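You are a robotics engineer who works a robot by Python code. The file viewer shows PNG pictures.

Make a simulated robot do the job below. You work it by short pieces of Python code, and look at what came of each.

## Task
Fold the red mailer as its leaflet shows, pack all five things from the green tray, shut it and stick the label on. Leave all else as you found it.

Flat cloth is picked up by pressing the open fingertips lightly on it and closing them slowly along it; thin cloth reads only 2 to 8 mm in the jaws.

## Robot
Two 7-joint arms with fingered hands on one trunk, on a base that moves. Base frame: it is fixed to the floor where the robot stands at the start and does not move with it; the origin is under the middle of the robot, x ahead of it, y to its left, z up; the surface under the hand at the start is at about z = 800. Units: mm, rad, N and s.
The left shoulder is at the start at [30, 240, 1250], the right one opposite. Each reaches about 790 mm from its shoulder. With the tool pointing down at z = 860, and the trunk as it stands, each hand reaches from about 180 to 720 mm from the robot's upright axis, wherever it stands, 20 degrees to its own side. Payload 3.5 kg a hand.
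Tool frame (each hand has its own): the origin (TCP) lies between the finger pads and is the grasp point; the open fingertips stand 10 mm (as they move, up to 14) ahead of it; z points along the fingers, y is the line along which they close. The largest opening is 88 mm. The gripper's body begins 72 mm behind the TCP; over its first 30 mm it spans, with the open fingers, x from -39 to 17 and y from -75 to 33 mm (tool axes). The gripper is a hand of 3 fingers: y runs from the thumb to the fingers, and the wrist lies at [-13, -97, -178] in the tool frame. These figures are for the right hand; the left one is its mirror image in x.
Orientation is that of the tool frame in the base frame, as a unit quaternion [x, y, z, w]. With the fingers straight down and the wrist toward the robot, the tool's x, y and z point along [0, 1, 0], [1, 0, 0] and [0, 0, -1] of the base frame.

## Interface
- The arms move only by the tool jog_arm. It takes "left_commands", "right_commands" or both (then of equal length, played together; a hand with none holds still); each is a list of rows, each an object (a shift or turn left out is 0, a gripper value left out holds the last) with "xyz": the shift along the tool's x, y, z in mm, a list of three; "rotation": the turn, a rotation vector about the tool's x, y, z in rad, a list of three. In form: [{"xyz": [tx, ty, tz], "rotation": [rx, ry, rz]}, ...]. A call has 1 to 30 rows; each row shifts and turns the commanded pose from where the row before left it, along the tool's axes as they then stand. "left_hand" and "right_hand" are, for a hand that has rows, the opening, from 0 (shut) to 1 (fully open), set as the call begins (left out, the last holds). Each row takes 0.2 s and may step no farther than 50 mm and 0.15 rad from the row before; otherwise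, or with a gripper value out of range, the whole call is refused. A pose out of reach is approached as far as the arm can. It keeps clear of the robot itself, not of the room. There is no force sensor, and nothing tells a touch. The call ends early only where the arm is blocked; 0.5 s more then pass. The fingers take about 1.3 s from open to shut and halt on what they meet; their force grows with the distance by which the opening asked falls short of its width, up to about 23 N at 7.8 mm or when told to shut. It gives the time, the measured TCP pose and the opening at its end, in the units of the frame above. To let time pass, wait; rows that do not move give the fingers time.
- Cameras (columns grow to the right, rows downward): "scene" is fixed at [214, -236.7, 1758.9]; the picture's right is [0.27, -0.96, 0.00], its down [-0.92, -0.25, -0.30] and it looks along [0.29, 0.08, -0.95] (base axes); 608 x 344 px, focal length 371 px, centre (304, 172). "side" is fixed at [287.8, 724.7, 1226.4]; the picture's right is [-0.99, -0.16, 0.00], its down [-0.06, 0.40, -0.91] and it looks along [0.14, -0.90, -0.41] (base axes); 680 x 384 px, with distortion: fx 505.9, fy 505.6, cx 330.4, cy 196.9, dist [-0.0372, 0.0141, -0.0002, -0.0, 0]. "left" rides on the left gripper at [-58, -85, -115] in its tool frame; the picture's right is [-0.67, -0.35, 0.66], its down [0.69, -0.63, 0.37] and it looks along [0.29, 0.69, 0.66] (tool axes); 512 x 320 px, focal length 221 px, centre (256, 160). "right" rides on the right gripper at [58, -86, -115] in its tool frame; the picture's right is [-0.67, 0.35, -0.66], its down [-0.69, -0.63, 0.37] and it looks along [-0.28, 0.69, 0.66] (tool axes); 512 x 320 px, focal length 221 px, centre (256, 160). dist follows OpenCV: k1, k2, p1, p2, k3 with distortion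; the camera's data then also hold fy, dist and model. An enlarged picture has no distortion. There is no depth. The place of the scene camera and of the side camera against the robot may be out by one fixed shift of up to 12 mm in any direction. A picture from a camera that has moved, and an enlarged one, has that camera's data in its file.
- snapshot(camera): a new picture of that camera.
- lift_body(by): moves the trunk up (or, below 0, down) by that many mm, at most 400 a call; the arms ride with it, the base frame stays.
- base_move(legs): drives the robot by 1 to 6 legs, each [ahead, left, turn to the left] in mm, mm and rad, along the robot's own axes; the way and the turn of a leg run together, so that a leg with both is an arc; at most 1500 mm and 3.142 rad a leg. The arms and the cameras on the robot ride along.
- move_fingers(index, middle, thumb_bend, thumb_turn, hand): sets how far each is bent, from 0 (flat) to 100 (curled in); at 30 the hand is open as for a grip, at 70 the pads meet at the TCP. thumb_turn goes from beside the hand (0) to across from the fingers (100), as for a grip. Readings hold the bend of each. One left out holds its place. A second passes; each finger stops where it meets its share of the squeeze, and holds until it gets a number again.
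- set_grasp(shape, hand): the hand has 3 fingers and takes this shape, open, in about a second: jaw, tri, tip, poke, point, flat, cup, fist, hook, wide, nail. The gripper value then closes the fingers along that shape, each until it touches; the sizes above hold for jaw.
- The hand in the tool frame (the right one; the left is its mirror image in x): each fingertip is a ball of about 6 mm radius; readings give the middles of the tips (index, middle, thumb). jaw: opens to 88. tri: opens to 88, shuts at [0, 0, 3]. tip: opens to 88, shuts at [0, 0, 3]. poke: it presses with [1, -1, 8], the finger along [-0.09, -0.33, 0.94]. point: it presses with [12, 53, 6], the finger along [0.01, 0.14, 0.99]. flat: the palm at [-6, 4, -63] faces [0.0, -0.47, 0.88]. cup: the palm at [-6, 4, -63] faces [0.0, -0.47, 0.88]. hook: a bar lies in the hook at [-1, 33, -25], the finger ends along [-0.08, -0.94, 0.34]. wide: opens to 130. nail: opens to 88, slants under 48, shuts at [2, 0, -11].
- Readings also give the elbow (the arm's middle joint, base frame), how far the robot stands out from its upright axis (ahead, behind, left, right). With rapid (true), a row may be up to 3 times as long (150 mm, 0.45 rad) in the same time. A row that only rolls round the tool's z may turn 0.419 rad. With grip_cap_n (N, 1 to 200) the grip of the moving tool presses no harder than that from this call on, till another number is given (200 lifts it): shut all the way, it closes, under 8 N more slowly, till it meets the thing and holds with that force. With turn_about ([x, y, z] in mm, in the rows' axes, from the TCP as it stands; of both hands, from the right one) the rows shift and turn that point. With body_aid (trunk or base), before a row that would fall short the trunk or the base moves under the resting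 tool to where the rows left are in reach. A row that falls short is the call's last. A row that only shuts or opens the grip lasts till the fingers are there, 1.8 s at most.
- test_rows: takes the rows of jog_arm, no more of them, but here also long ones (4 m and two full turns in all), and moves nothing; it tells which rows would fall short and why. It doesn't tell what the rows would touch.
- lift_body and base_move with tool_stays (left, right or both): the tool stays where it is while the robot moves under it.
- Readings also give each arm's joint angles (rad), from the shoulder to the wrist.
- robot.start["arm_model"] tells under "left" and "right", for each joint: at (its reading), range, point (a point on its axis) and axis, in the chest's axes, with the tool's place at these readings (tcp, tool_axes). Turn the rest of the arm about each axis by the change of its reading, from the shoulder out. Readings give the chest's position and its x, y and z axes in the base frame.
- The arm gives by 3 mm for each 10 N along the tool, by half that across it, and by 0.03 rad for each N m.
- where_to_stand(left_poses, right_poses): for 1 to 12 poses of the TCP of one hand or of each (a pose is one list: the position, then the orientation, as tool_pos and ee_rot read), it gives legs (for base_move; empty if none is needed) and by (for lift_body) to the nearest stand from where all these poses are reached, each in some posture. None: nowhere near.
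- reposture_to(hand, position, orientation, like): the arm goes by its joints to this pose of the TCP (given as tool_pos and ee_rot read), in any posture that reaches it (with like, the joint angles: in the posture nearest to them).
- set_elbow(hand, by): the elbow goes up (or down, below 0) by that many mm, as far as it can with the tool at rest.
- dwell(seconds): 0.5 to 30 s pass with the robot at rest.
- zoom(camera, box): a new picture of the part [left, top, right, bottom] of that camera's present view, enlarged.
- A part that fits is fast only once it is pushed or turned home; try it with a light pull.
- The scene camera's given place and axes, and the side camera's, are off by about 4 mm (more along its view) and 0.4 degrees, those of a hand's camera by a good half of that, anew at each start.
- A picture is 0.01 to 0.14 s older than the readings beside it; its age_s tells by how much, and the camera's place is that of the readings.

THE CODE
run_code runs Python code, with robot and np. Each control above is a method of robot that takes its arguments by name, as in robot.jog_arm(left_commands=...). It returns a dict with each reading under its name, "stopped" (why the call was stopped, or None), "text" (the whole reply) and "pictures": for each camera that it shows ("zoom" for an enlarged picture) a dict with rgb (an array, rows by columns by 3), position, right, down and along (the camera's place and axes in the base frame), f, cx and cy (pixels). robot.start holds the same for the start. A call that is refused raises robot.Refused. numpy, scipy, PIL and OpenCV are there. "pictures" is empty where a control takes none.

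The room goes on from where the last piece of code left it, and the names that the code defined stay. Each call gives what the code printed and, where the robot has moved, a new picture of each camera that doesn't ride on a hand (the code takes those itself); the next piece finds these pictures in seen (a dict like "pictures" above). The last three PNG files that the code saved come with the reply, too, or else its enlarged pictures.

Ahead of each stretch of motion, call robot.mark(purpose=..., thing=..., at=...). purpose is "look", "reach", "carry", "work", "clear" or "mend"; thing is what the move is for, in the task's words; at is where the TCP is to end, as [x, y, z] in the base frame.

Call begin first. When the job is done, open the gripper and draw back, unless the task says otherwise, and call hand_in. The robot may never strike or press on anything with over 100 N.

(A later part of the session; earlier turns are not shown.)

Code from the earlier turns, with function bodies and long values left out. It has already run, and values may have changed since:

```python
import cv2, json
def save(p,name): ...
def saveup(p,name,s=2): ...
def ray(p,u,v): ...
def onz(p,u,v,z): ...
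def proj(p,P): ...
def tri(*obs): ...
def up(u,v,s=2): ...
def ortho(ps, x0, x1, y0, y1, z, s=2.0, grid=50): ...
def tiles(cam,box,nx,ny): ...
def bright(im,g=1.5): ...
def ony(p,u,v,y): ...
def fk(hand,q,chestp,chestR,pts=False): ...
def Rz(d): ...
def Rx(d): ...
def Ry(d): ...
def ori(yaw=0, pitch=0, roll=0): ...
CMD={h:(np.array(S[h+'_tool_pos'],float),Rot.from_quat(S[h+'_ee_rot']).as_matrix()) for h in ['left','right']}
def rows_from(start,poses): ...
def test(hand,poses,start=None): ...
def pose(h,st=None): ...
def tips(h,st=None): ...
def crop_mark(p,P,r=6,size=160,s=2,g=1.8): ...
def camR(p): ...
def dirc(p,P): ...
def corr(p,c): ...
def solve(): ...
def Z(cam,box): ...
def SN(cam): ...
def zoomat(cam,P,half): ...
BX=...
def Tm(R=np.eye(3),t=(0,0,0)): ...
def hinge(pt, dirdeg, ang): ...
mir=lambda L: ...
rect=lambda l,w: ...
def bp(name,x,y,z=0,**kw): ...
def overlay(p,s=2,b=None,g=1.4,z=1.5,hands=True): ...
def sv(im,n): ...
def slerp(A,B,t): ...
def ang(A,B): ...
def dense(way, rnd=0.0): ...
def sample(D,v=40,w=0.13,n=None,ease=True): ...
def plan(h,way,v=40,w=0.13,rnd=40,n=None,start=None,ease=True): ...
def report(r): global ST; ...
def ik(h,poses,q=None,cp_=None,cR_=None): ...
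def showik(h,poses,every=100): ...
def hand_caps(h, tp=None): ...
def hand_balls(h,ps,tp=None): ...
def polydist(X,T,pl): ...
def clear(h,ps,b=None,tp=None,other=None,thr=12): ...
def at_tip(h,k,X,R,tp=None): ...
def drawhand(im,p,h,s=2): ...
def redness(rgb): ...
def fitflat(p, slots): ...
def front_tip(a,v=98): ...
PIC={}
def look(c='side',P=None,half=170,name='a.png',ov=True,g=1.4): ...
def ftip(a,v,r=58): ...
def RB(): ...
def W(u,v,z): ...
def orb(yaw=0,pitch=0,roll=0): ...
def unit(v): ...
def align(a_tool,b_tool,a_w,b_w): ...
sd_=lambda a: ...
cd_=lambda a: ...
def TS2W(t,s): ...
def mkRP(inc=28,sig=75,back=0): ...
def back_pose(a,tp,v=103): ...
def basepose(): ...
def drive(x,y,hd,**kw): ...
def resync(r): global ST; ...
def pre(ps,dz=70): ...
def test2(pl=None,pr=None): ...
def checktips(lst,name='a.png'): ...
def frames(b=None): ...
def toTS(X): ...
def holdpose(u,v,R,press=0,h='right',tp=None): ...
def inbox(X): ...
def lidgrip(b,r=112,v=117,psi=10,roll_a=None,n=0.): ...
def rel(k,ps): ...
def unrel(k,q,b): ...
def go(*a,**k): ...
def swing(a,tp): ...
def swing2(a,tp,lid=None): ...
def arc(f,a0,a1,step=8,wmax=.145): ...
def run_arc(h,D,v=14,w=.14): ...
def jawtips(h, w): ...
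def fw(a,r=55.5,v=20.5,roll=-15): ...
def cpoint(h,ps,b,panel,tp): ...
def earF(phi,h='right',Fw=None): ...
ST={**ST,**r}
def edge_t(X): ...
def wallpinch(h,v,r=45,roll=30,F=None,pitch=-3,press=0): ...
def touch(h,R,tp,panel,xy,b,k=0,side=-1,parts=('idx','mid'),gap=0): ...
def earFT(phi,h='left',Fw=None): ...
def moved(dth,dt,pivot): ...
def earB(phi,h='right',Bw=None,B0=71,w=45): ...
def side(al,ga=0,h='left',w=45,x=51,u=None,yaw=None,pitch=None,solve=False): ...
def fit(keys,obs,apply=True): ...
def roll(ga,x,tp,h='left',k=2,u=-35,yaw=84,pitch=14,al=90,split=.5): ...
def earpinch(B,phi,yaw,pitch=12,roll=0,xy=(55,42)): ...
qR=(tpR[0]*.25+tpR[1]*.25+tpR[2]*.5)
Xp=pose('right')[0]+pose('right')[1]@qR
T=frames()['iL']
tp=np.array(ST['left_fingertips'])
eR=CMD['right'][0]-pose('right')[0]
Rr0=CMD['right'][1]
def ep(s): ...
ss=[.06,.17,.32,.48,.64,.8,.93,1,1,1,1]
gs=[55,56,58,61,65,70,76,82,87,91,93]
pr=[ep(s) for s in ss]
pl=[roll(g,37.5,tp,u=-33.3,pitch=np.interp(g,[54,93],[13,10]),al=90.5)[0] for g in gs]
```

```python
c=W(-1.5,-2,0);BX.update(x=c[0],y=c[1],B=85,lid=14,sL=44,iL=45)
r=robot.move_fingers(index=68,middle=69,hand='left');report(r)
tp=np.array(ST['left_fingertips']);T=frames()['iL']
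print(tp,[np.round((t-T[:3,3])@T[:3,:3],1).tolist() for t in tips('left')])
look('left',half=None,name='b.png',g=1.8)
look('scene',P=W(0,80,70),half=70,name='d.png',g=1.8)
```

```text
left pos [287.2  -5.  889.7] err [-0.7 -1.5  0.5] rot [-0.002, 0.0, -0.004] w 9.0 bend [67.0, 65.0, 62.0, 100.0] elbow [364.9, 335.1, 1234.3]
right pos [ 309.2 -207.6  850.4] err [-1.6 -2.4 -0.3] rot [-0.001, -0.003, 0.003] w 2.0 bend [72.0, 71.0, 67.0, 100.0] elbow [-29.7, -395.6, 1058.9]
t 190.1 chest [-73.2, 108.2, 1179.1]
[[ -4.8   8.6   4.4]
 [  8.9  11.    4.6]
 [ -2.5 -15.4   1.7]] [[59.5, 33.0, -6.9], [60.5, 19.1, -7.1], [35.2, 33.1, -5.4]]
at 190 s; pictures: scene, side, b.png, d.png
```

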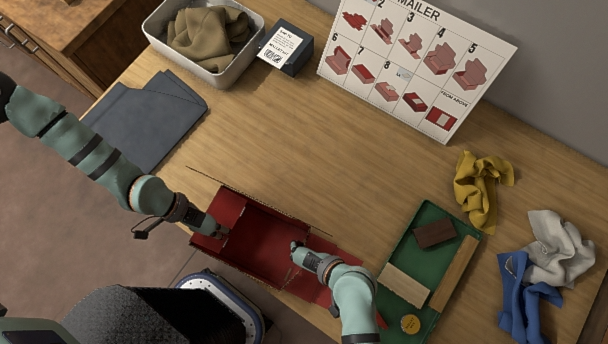

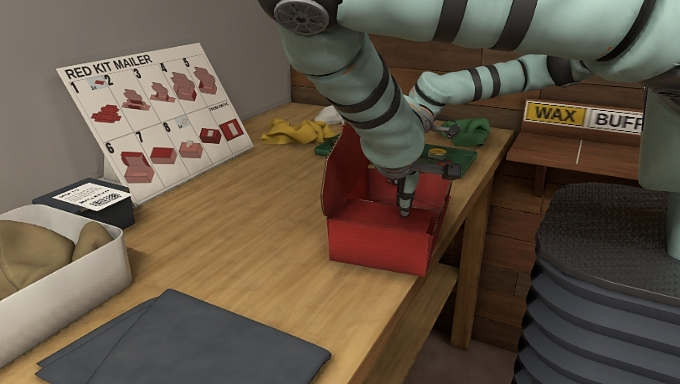

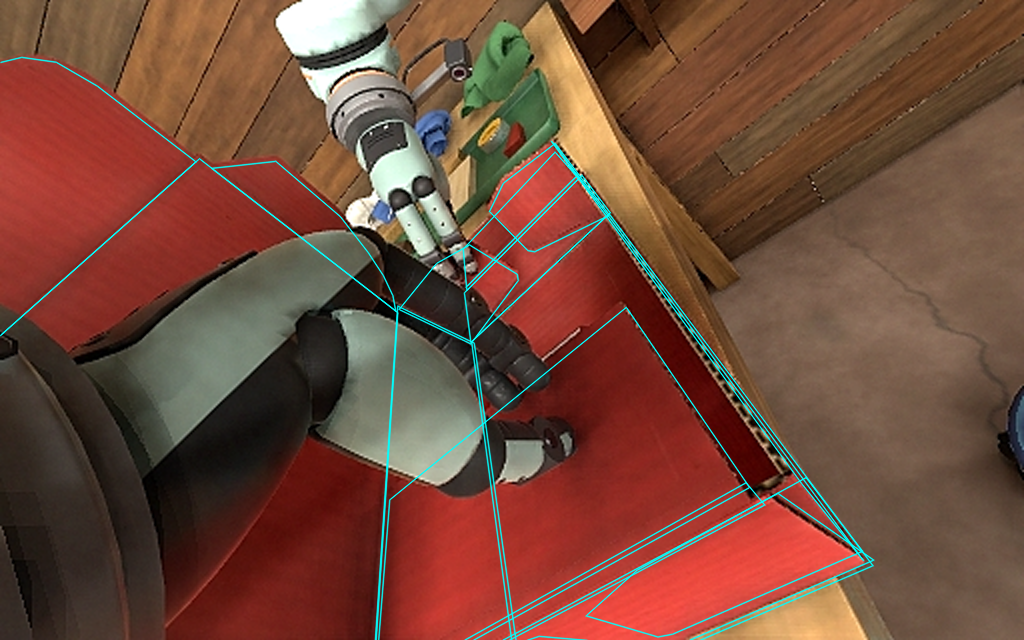

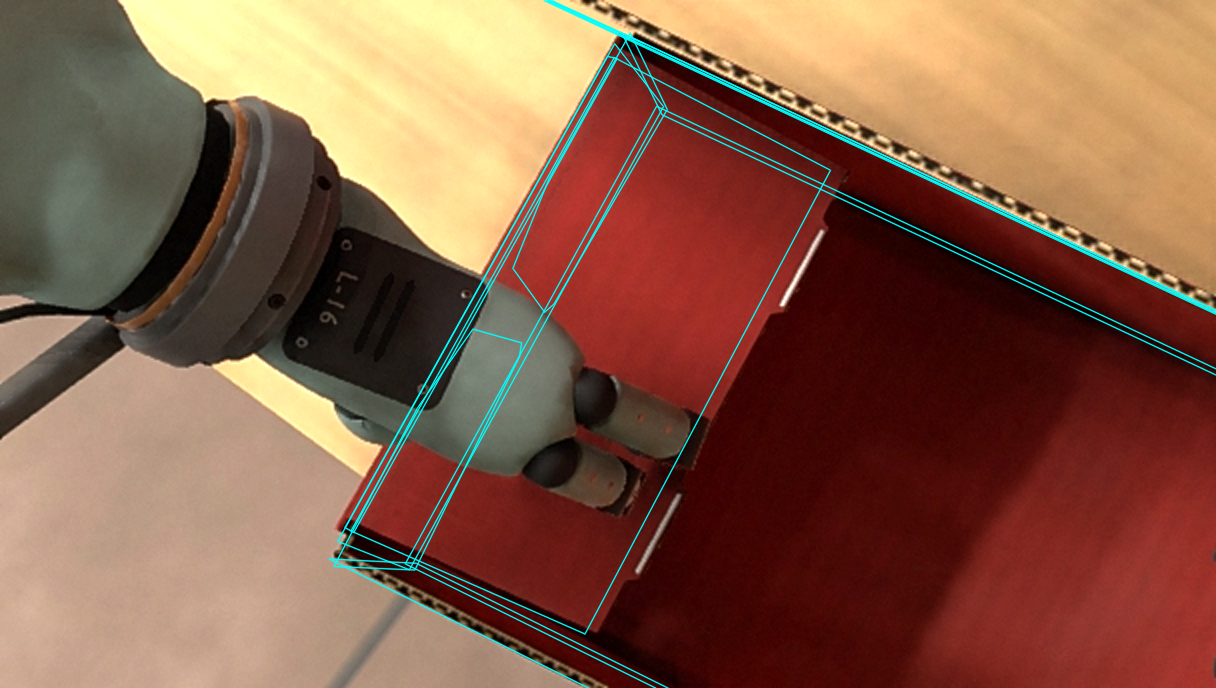

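```python
tp=np.array(ST['left_fingertips']);qf=tp[:2].mean(0)
Xf=CMD['left'][0]+CMD['left'][1]@qf;print(inbox(Xf))
D=[(Xf+RB()@np.array([0,1.0*s,-1.5*s])-orb(-84,10-18*s,0)@qf,orb(-84,10-18*s,0)) for s in (0.25,0.6,0.9,1)]
r=go(left=D,quiet=True)
r=robot.move_fingers(thumb_bend=2,hand='left');report(r)
print(ST['left_fingertips'],np.round([inbox(t) for t in tips('left')],1))
look('side',P=W(0,120,70),half=110,name='a.png',g=1.8)
look('left',half=None,name='b.png',g=1.8)
```

```text
[-25.6  59.1  86.4]
left pos [286.7  -5.3 890.2] err [-1.2 -1.4 -0.6] rot [-0.003, 0.003, 0.0] w 52.0 bend [71.0, 70.0, 6.0, 100.0] elbow [327.8, 220.4, 1322.9]
right pos [ 308.5 -208.9  851.4] err [-2.3 -3.7  0.7] rot [0.001, -0.003, 0.003] w 1.3 bend [72.0, 71.0, 67.0, 100.0] elbow [-27.7, -393.7, 1056.8]
t 192.6 chest [-72.5, 108.1, 1177.4]
[[-3.6, 2.6, 2.7], [8.7, 7.4, 2.9], [6.5, -63.0, -5.1]] [[-33.   64.7  87.2]
 [-20.2  61.3  86.3]
 [-29.6 129.4 103.8]]
at 193 s; pictures: scene, side, a.png, b.png
```

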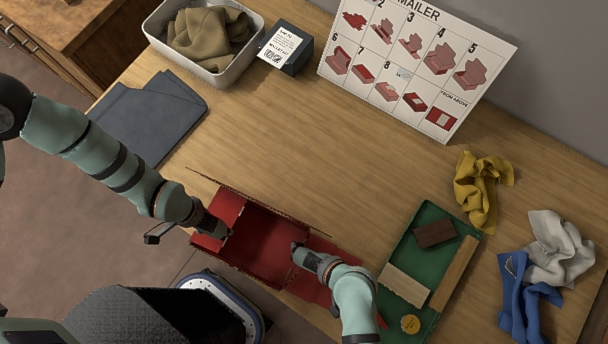

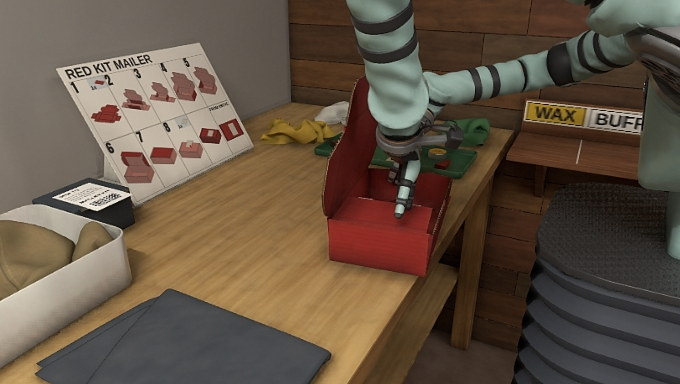

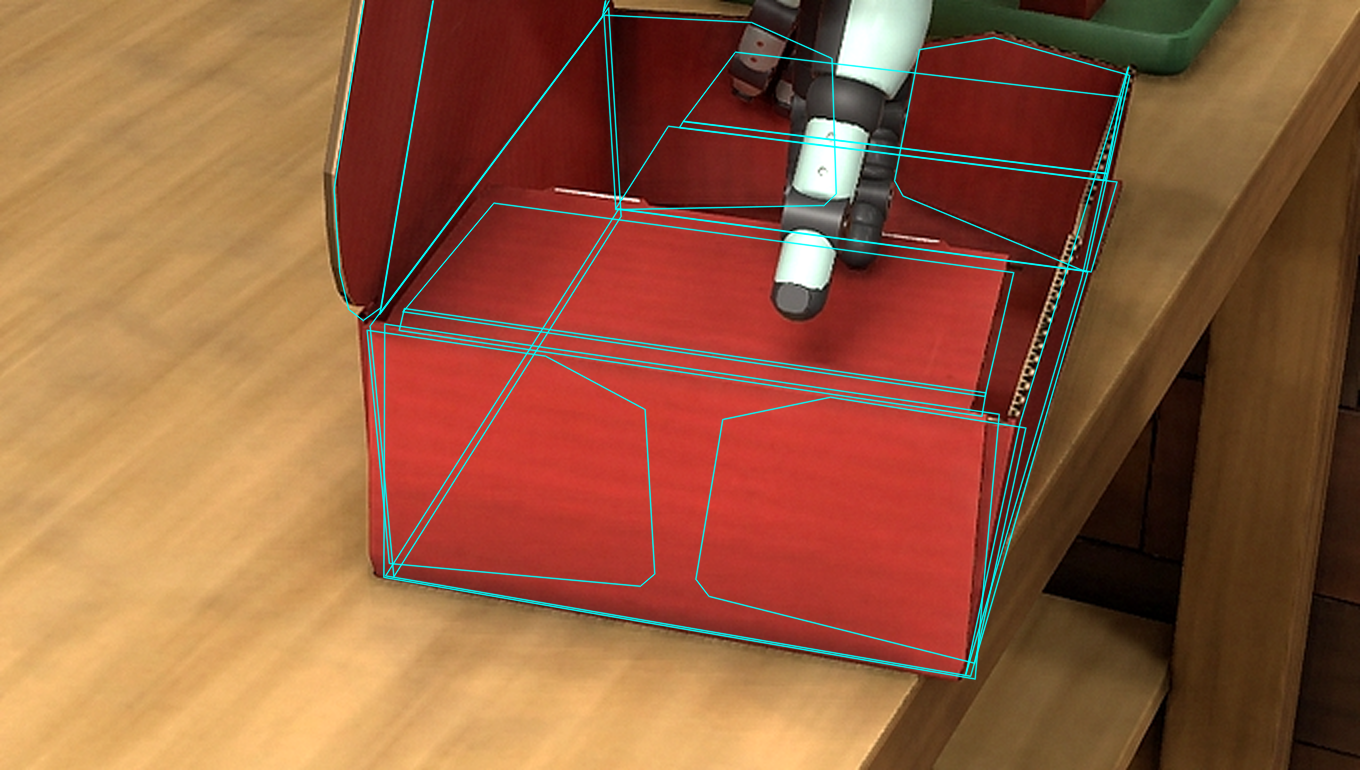

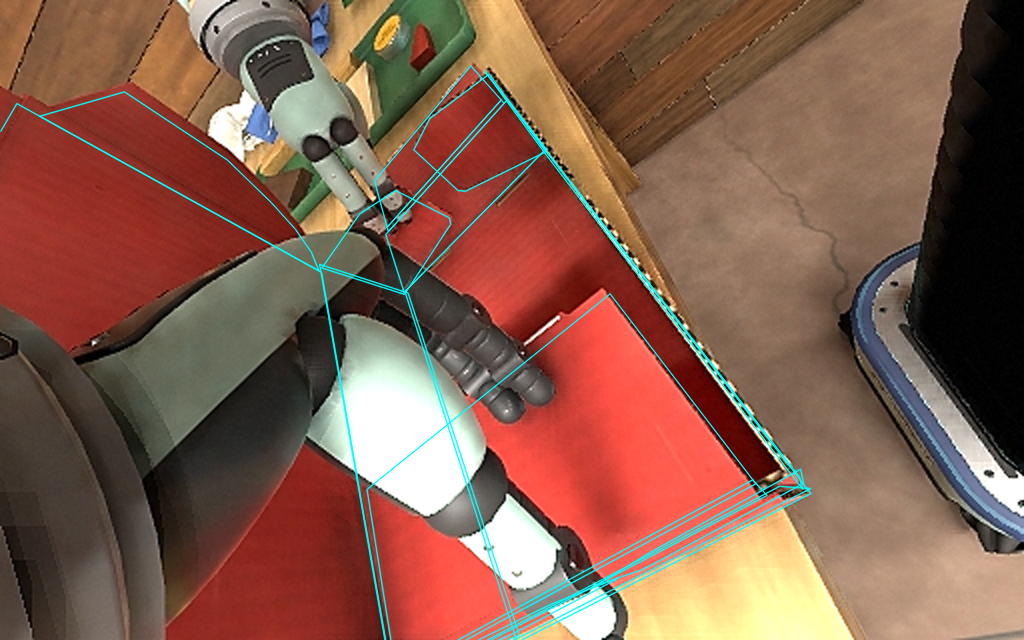

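```python
c=W(1.5,-1,0);BX.update(x=c[0],y=c[1])
tp=np.array(ST['left_fingertips'])
def rollf(g,tp,h='left',u=-27,x=None,pitch=None,al=90.3):
    x=np.interp(g,[90,125,180],[55,54,53]) if x is None else x
    pitch=np.interp(g,[90,115,135,180],[-8,-7,2,8]) if pitch is None else pitch
    return roll(g,x,tp,h=h,k=[0,1],u=u,pitch=pitch,al=al,yaw=np.interp(g,[90,150],[84,89]),split=np.interp(g,[90,180],[.6,.5]))
for g in (90,100,110,120,128,150,170,180):
    ps,b=rollf(g,tp);print(g,np.round([inbox(ps[0]+ps[1]@t) for t in tp]).tolist(),clear('left',ps,b,tp,thr=10))
D=[rollf(g,tp)[0] for g in np.arange(93,129,5)]
pl=sample([CMD['left']]+D,v=7,w=.08)
r=go(left=pl)
print(ST['left_fingertips'],np.round([inbox(t) for t in tips('left')],1))
BX.update(sL=70,iL=58)
look('side',P=W(0,120,70),half=110,name='a.png',g=1.8)
look('left',half=None,name='b.png',g=1.8)
look('scene',name='d.png',g=1.8)
```

```text
90 [[-33.0, 64.0, 87.0], [-21.0, 61.0, 86.0], [-30.0, 129.0, 104.0]] iL:mid3 -0.4
100 [[-33.0, 64.0, 77.0], [-21.0, 60.0, 76.0], [-29.0, 128.0, 93.0]] iL:mid3 -0.1
110 [[-33.0, 65.0, 67.0], [-21.0, 61.0, 66.0], [-28.0, 130.0, 83.0]] eFL:th3 7.8; oL:th3 3.1; sL:th3 2.7; iL:idx3 -0.3
120 [[-33.0, 68.0, 57.0], [-21.0, 64.0, 57.0], [-27.0, 133.0, 71.0]] eFL:th3 4.0; oL:th3 1.1; sL:th3 1.6; iL:idx3 -0.8
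128 [[-33.0, 72.0, 50.0], [-21.0, 67.0, 50.0], [-26.0, 137.0, 59.0]] eFL:th2 4.6; oL:th2 1.1; sL:th2 1.6; iL:idx3 -1.2
150 [[-33.0, 85.0, 34.0], [-21.0, 81.0, 34.0], [-24.0, 152.0, 37.0]] eFL:th1 7.2; oL:th1 4.2; sL:th1 4.3; iL:idx3 -2.0
170 [[-33.0, 102.0, 24.0], [-21.0, 97.0, 25.0], [-24.0, 168.0, 25.0]] iL:idx3 -2.3
180 [[-33.0, 111.0, 22.0], [-21.0, 107.0, 23.0], [-24.0, 177.0, 21.0]] eFL:idx3 2.2; oL:idx3 3.7; sL:idx1 8.4; iL:idx3 -2.3
left pos [288.8  -0.4 855.7] err [-0.2 -0.8  2.8] rot [0.01, -0.003, 0.001] w 58.9 bend [68.0, 68.0, 0.0, 100.0] elbow [359.0, 264.4, 1260.8]
right pos [ 308.1 -208.9  851.4] err [-2.7 -3.7  0.7] rot [0.001, -0.003, 0.003] w 1.3 bend [72.0, 71.0, 67.0, 100.0] elbow [-29.5, -397.2, 1057.8]
t 194.5 chest [-75.0, 107.7, 1178.1]
[[-5.0, 7.4, 3.4], [10.0, 8.2, 4.4], [12.9, -62.2, -6.8]] [[-34.5  66.   52.1]
 [-19.5  66.   51.1]
 [-20.1 136.   64.4]]
at 194 s; pictures: scene, side, a.png, b.png, d.png
```

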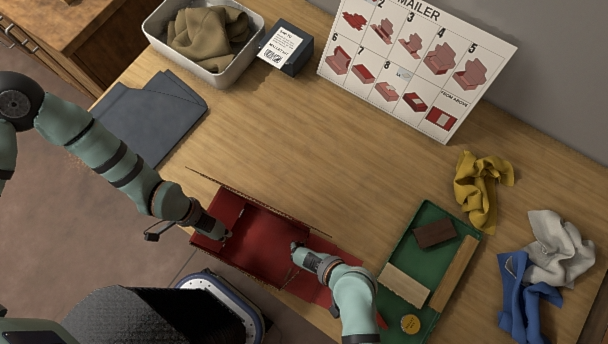

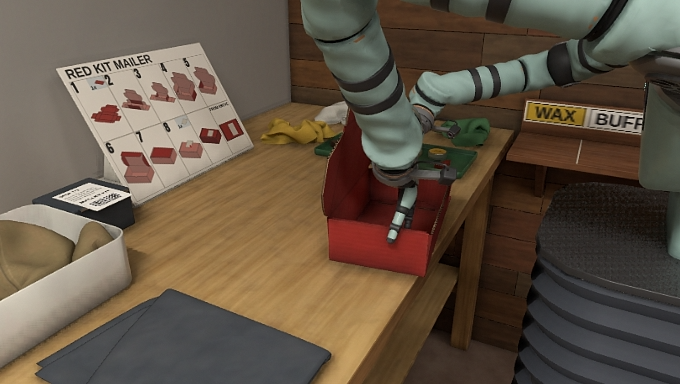

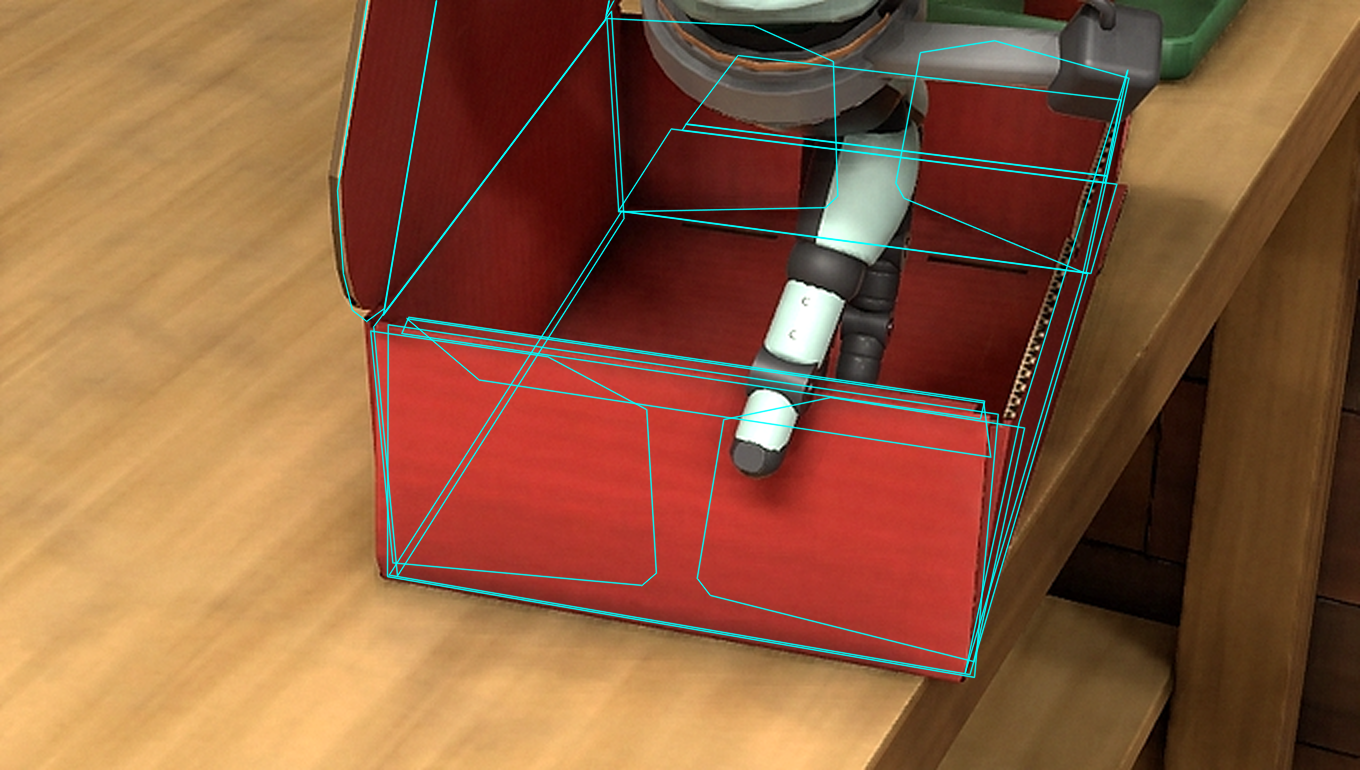

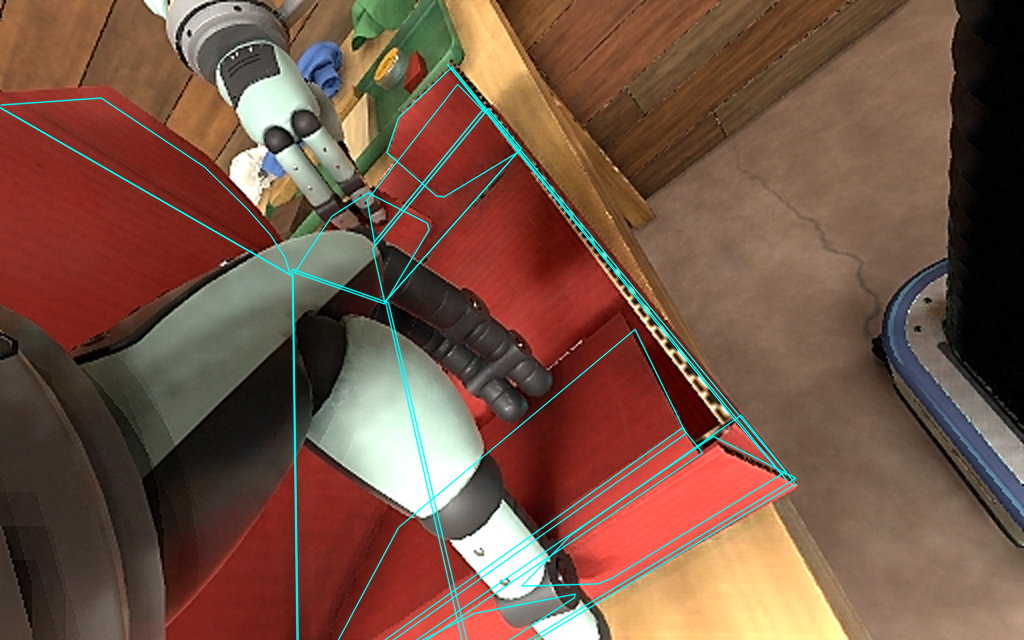

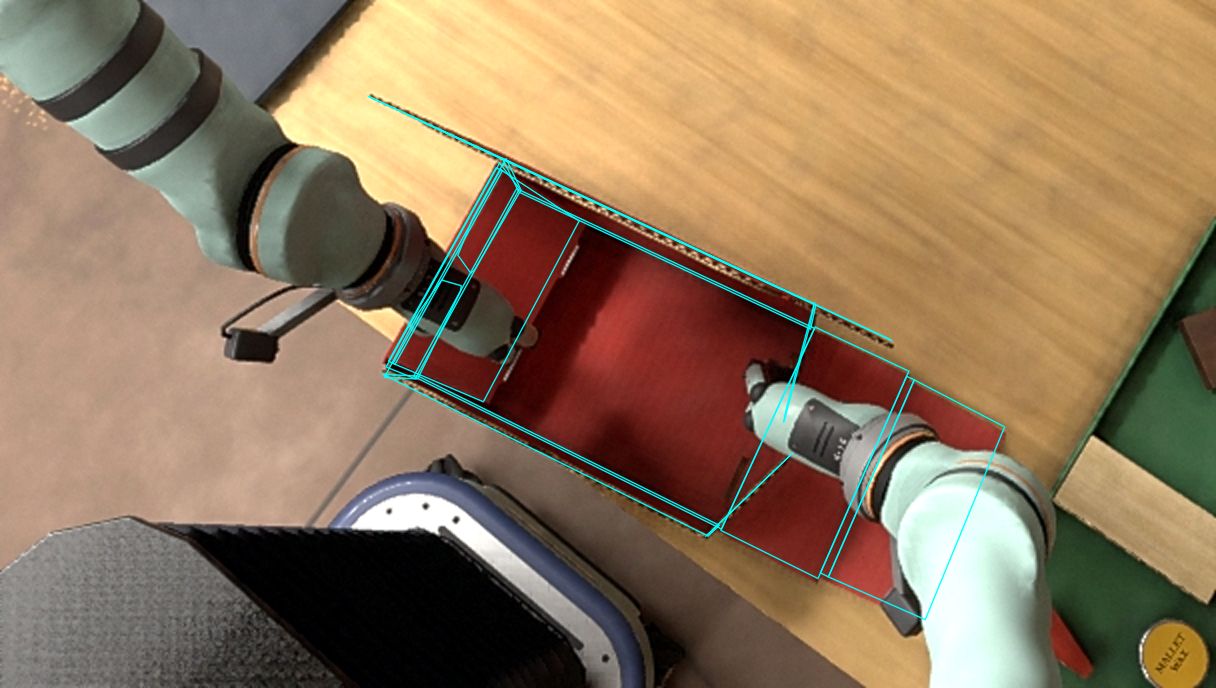

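```python
tp=np.array(ST['left_fingertips']);tp[:2,1]=[5,6]
D=[rollf(g,tp,x=np.interp(g,[125,180],[55,53]))[0] for g in np.arange(130,181,5)]
pl=sample([CMD['left']]+D,v=5,w=.08);print(len(pl),np.round(inbox(pl[-1][0]),1))
robot.mark(purpose='work',thing='left inner wall of the red mailer (press it against the ears, tabs into the slots)',at=[float(x) for x in pl[-1][0]])
r=go(left=pl+[pl[-1]]*2,lh=0.0)
print([l for l in r['text'].split('\n') if not l.startswith(('left_','right_','chest','trunk','robot','stands'))])
print(ST['left_fingertips'],np.round([inbox(t) for t in tips('left')],1))
BX.update(sL=90,iL=90,F=87)
look('side',P=W(0,120,70),half=110,name='a.png',g=1.8)
p=zoomat('right',W(0,120,40),90);PIC['c']=p;sv(overlay(p,g=2.6),'c.png')
look('scene',name='d.png',g=1.8)
```

```text
12 [-29.6 114.8  25.5]
left pos [296.   38.2 829.3] err [-0.  -2.1  3.8] rot [-0.003, 0.001, -0.005] w 36.8 bend [72.0, 72.0, 33.0, 100.0] elbow [365.8, 361.1, 1194.0]
right pos [ 308.2 -208.5  851.3] err [-2.6 -3.3  0.6] rot [0.001, -0.003, 0.003] w 1.5 bend [72.0, 70.0, 67.0, 100.0] elbow [-29.5, -397.2, 1057.8]
t 197.8 chest [-75.0, 107.9, 1178.1]
['time_s: 197.8', "left joints allow a turn about the tool's z of: [3.491, -2.094]"]
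[[-3.5, 0.3, 2.5], [8.5, 1.3, 2.4], [1.8, -32.6, 5.3]] [[-32.7 112.1  26.9]
 [-20.7 111.2  27.1]
 [-27.8 144.3  19.4]]
at 198 s; pictures: scene, side, a.png, c.png, d.png
```

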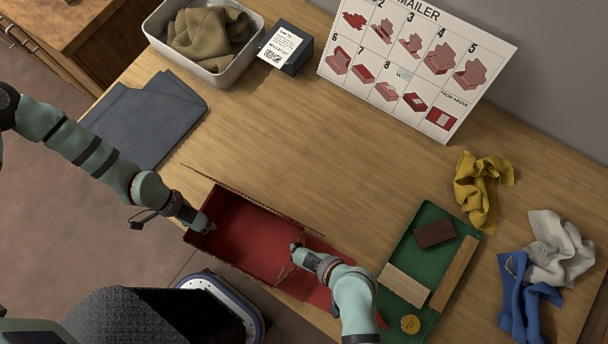

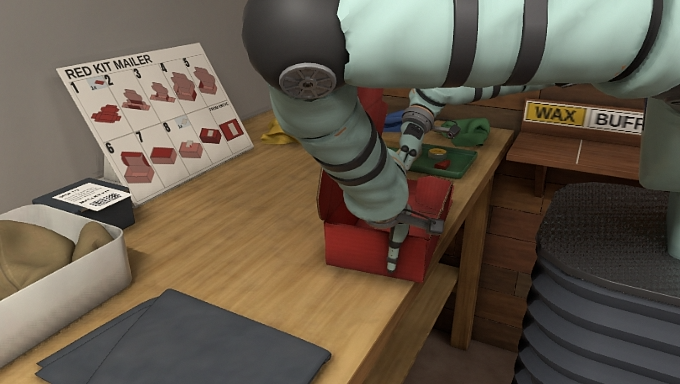

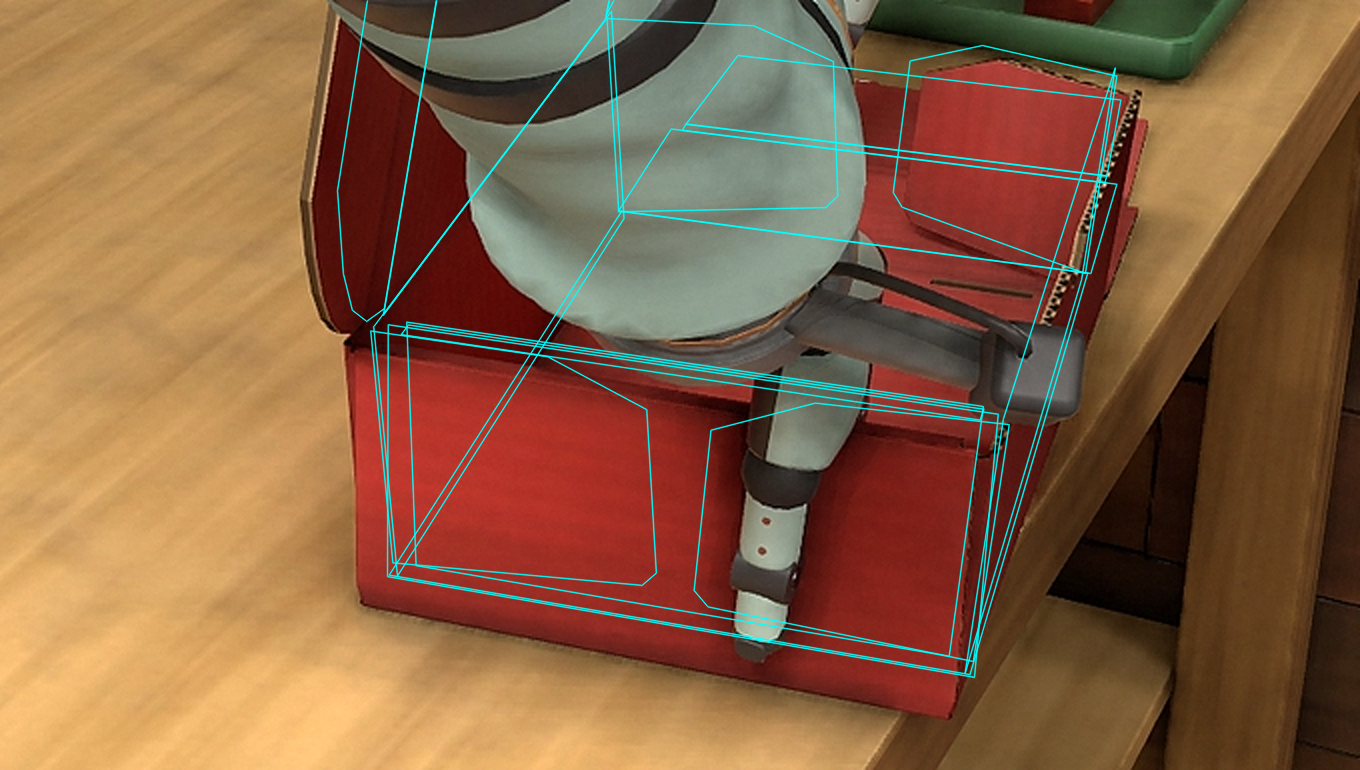

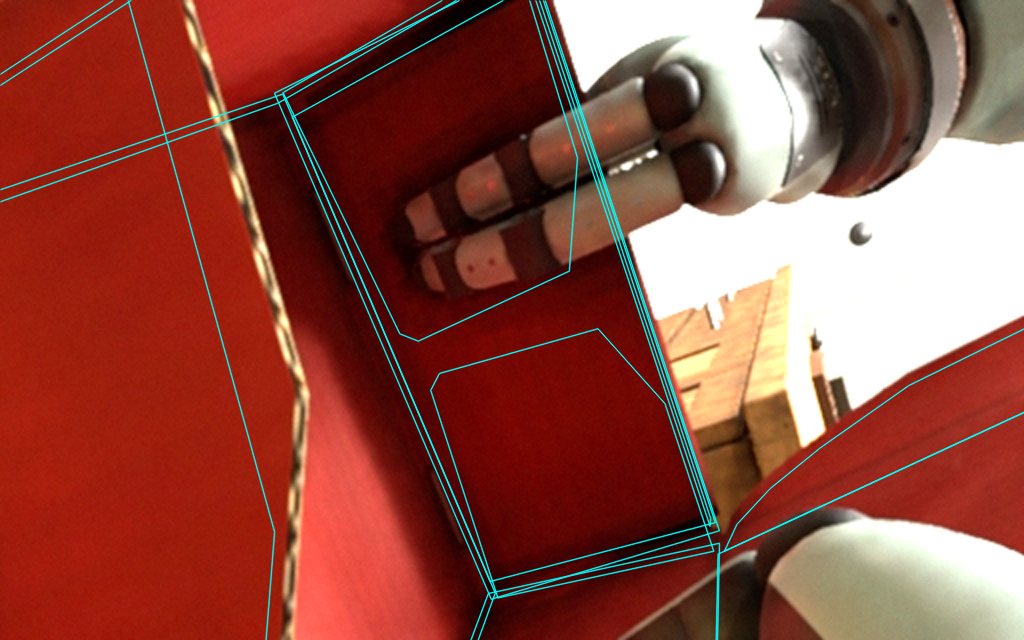

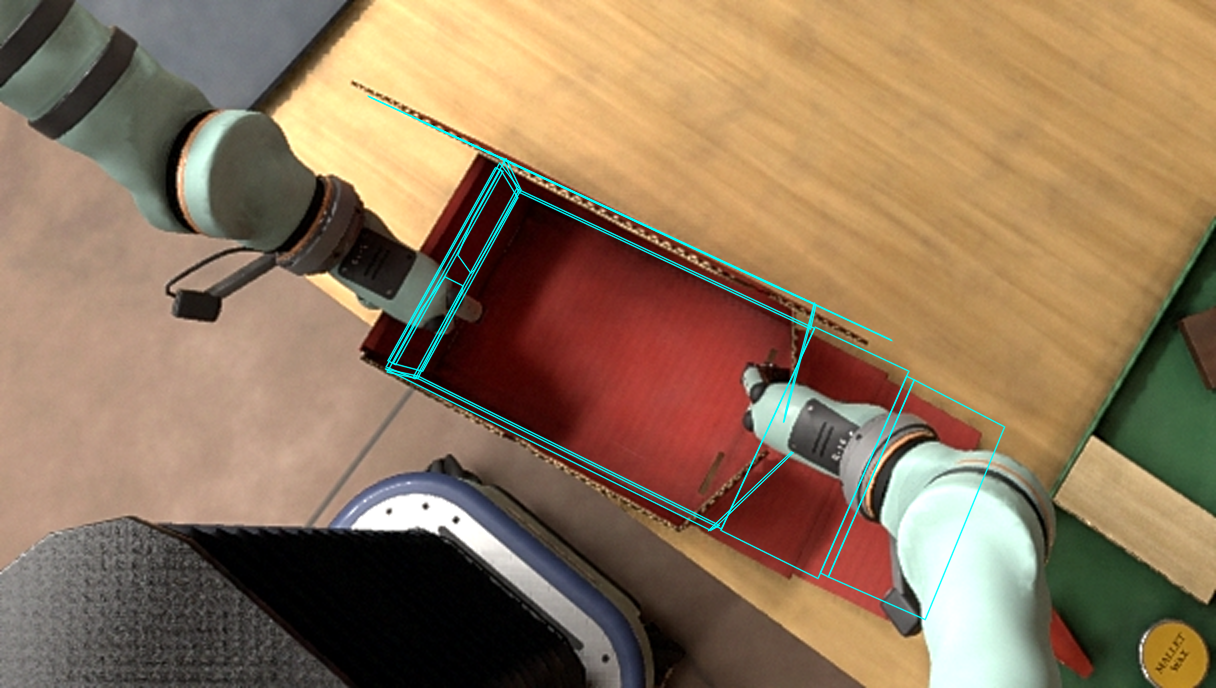

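```python
r=robot.dwell(seconds=1.0);report(r)
print([l for l in r['text'].split('\n') if not l.startswith(('left_','right_','chest','trunk','robot','stands'))])
print(ST['left_fingertips'],np.round([inbox(t) for t in tips('left')],1))
look('side',P=W(0,120,70),half=110,name='a.png',g=1.8,ov=False)
p=zoomat('right',W(0,120,40),90);PIC['c']=p;sv(cv2.resize(bright(p['rgb'],3.0),None,fx=2,fy=2,interpolation=cv2.INTER_CUBIC),'c.png')
look('scene',P=W(0,110,40),half=70,name='d.png',g=2.6,ov=False)
```

```text
left pos [296.4  38.7 829.3] err [ 0.4 -1.6  3.8] rot [-0.003, -0.001, -0.003] w 36.8 bend [72.0, 72.0, 33.0, 100.0] elbow [365.2, 361.0, 1191.9]
right pos [ 308.7 -206.6  850.7] err [-2.1 -1.4  0. ] rot [-0.001, -0.005, 0.002] w 1.5 bend [72.0, 70.0, 67.0, 100.0] elbow [-29.5, -397.2, 1057.8]
t 198.8 chest [-73.0, 109.2, 1178.2]
['time_s: 198.8']
[[-4.6, -0.3, 2.1], [8.2, 0.3, 1.4], [1.8, -32.6, 5.3]] [[-33.5 113.3  27.2]
 [-20.7 112.9  28. ]
 [-27.6 144.9  19.4]]
at 199 s; pictures: scene, side, a.png, c.png, d.png
```

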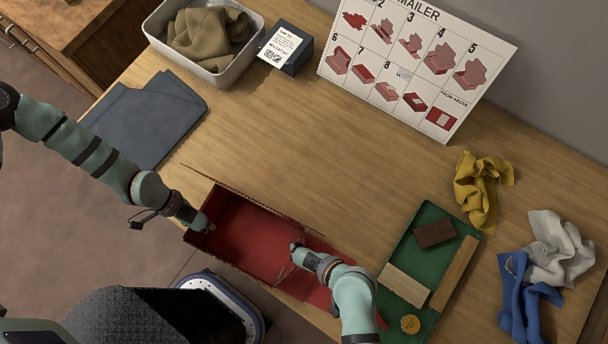

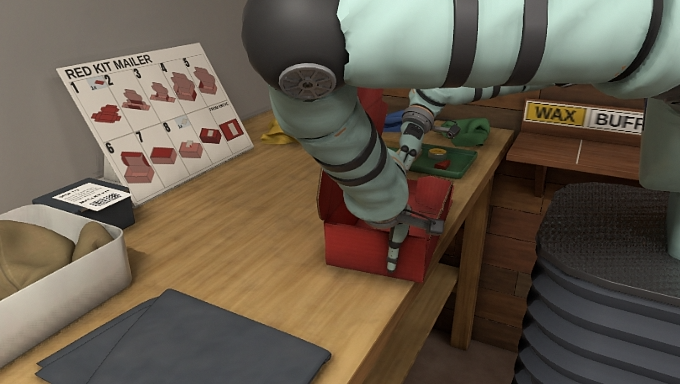

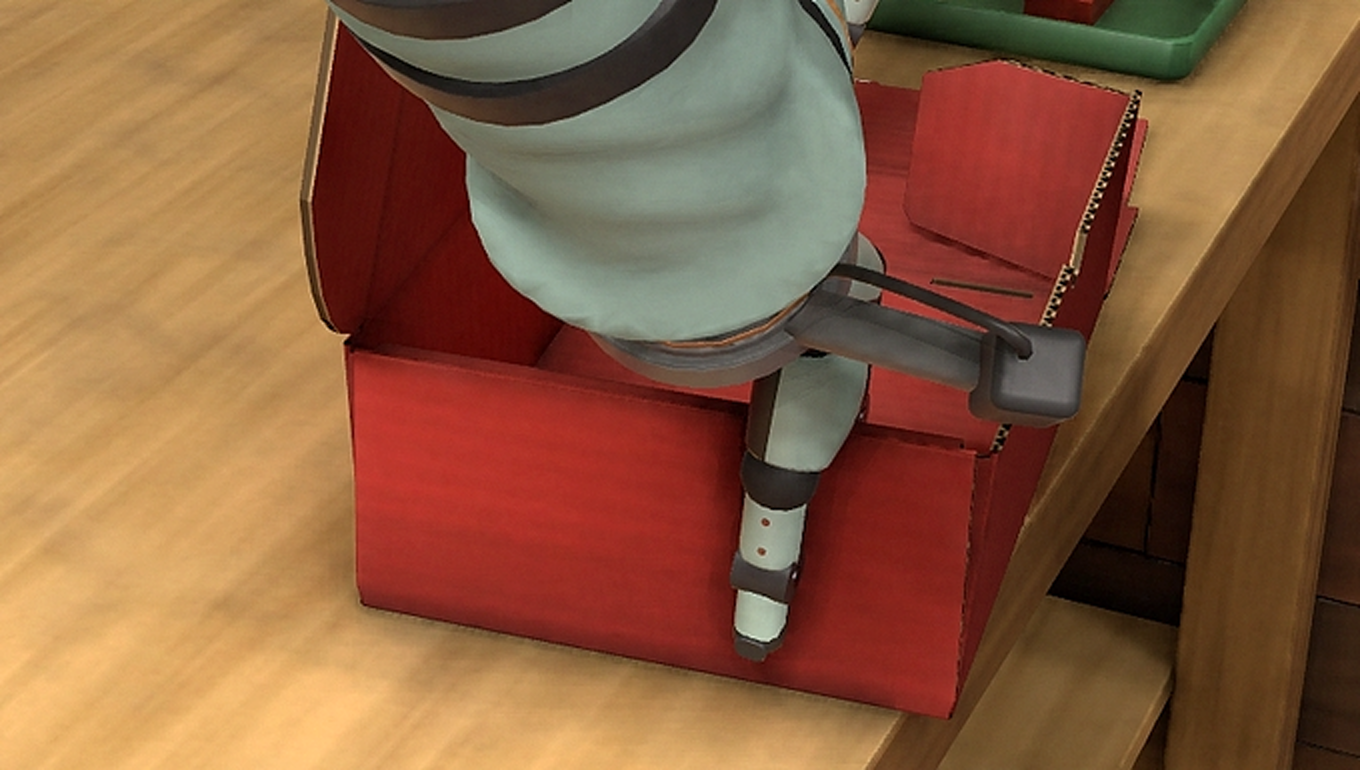

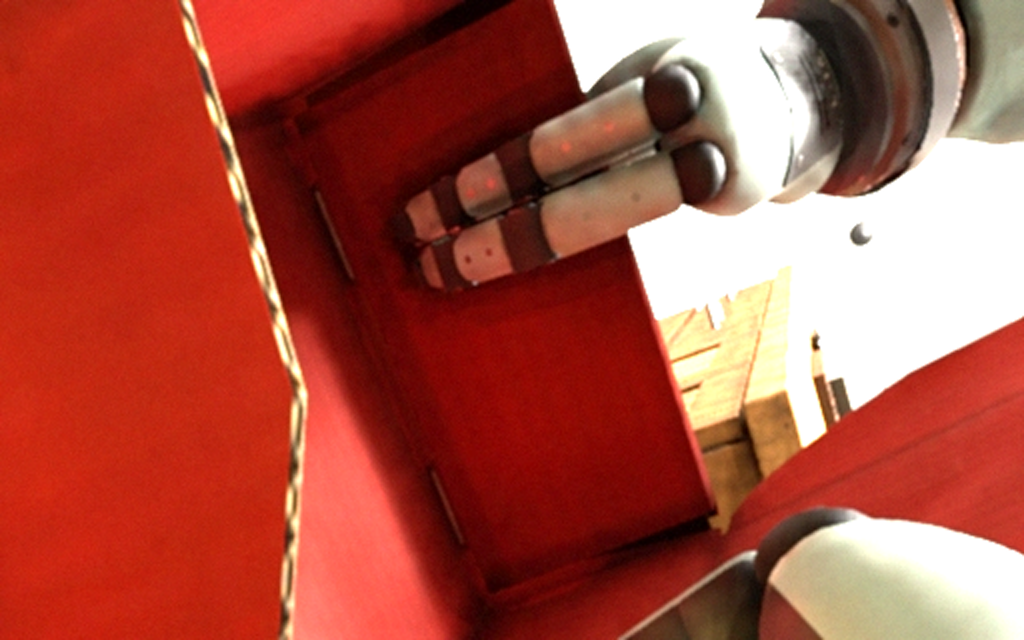

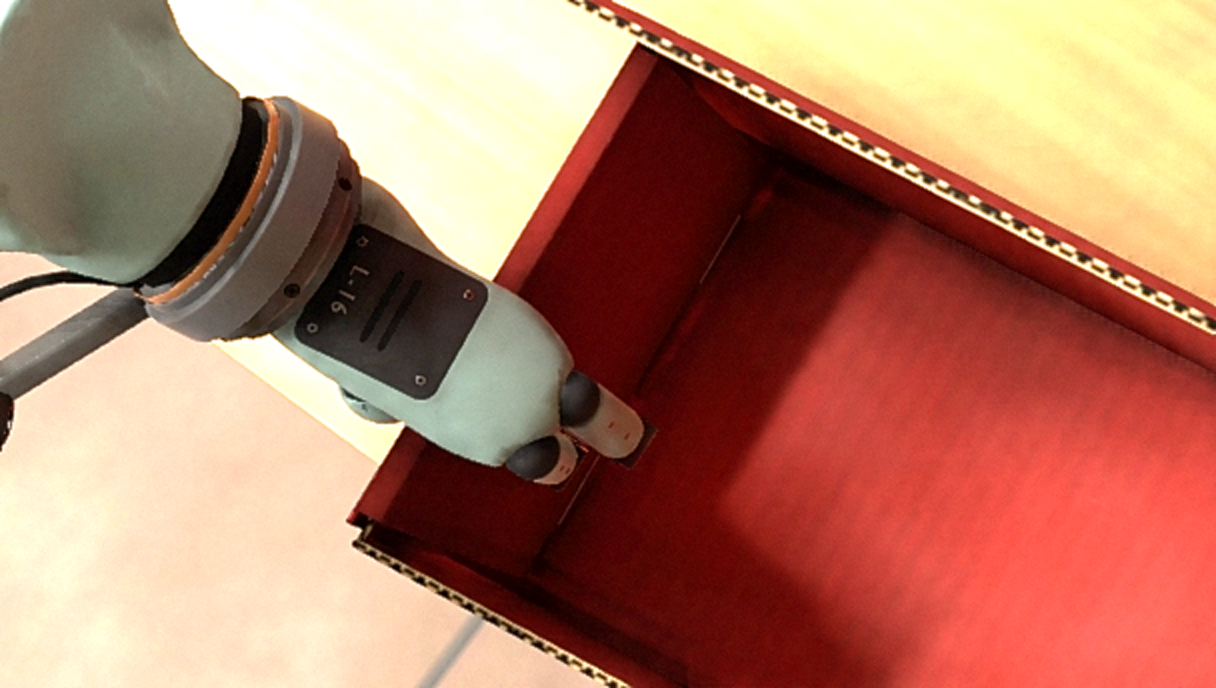

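```python
tp=np.array(ST['left_fingertips']);qf=tp[:2].mean(0);Xf=CMD['left'][0]+CMD['left'][1]@qf
D=[(Xf+[0,0,8*s]-orb(-89,8+8*s,0)@qf,orb(-89,8+8*s,0)) for s in (.3,.65,.9,1,1,1,1)]
r=go(left=D,lh=0.0)
print([l for l in r['text'].split('\n') if not l.startswith(('left_','right_','chest','trunk','robot','stands'))])
print(ST['left_fingertips'],np.round([inbox(t) for t in tips('left')],1))
def raw(c,P,half,name,g=2.0):
    p=zoomat(c,P,half);PIC[name[0]]=p;sv(cv2.resize(bright(p['rgb'],g),None,fx=2,fy=2,interpolation=cv2.INTER_CUBIC),name);return p
raw('side',W(0,120,70),110,'a.png',1.8);raw('right',W(0,120,40),90,'c.png',3);raw('scene',W(0,110,40),70,'d.png',2.6)
```

```text
left pos [296.7  39.1 833.2] err [ 0.7 -1.4 -0.3] rot [0.001, -0.005, 0.0] w 36.6 bend [72.0, 72.0, 32.0, 100.0] elbow [353.7, 404.8, 1155.1]
right pos [ 309.  -206.4  850.9] err [-1.8 -1.2  0.2] rot [-0.0, 0.0, 0.009] w 2.1 bend [72.0, 70.0, 67.0, 100.0] elbow [-29.5, -397.2, 1057.8]
t 200.3 chest [-73.3, 108.8, 1179.2]
['time_s: 200.3', "left joints allow a turn about the tool's z of: [3.84, -2.443]"]
[[-4.6, -0.3, 2.1], [8.4, 0.7, 1.9], [3.1, -32.7, 5.5]] [[-33.3 113.4  31.1]
 [-20.3 112.7  31.6]
 [-26.1 143.8  19. ]]
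at 200 s; pictures: scene, side, a.png, c.png, d.png
```

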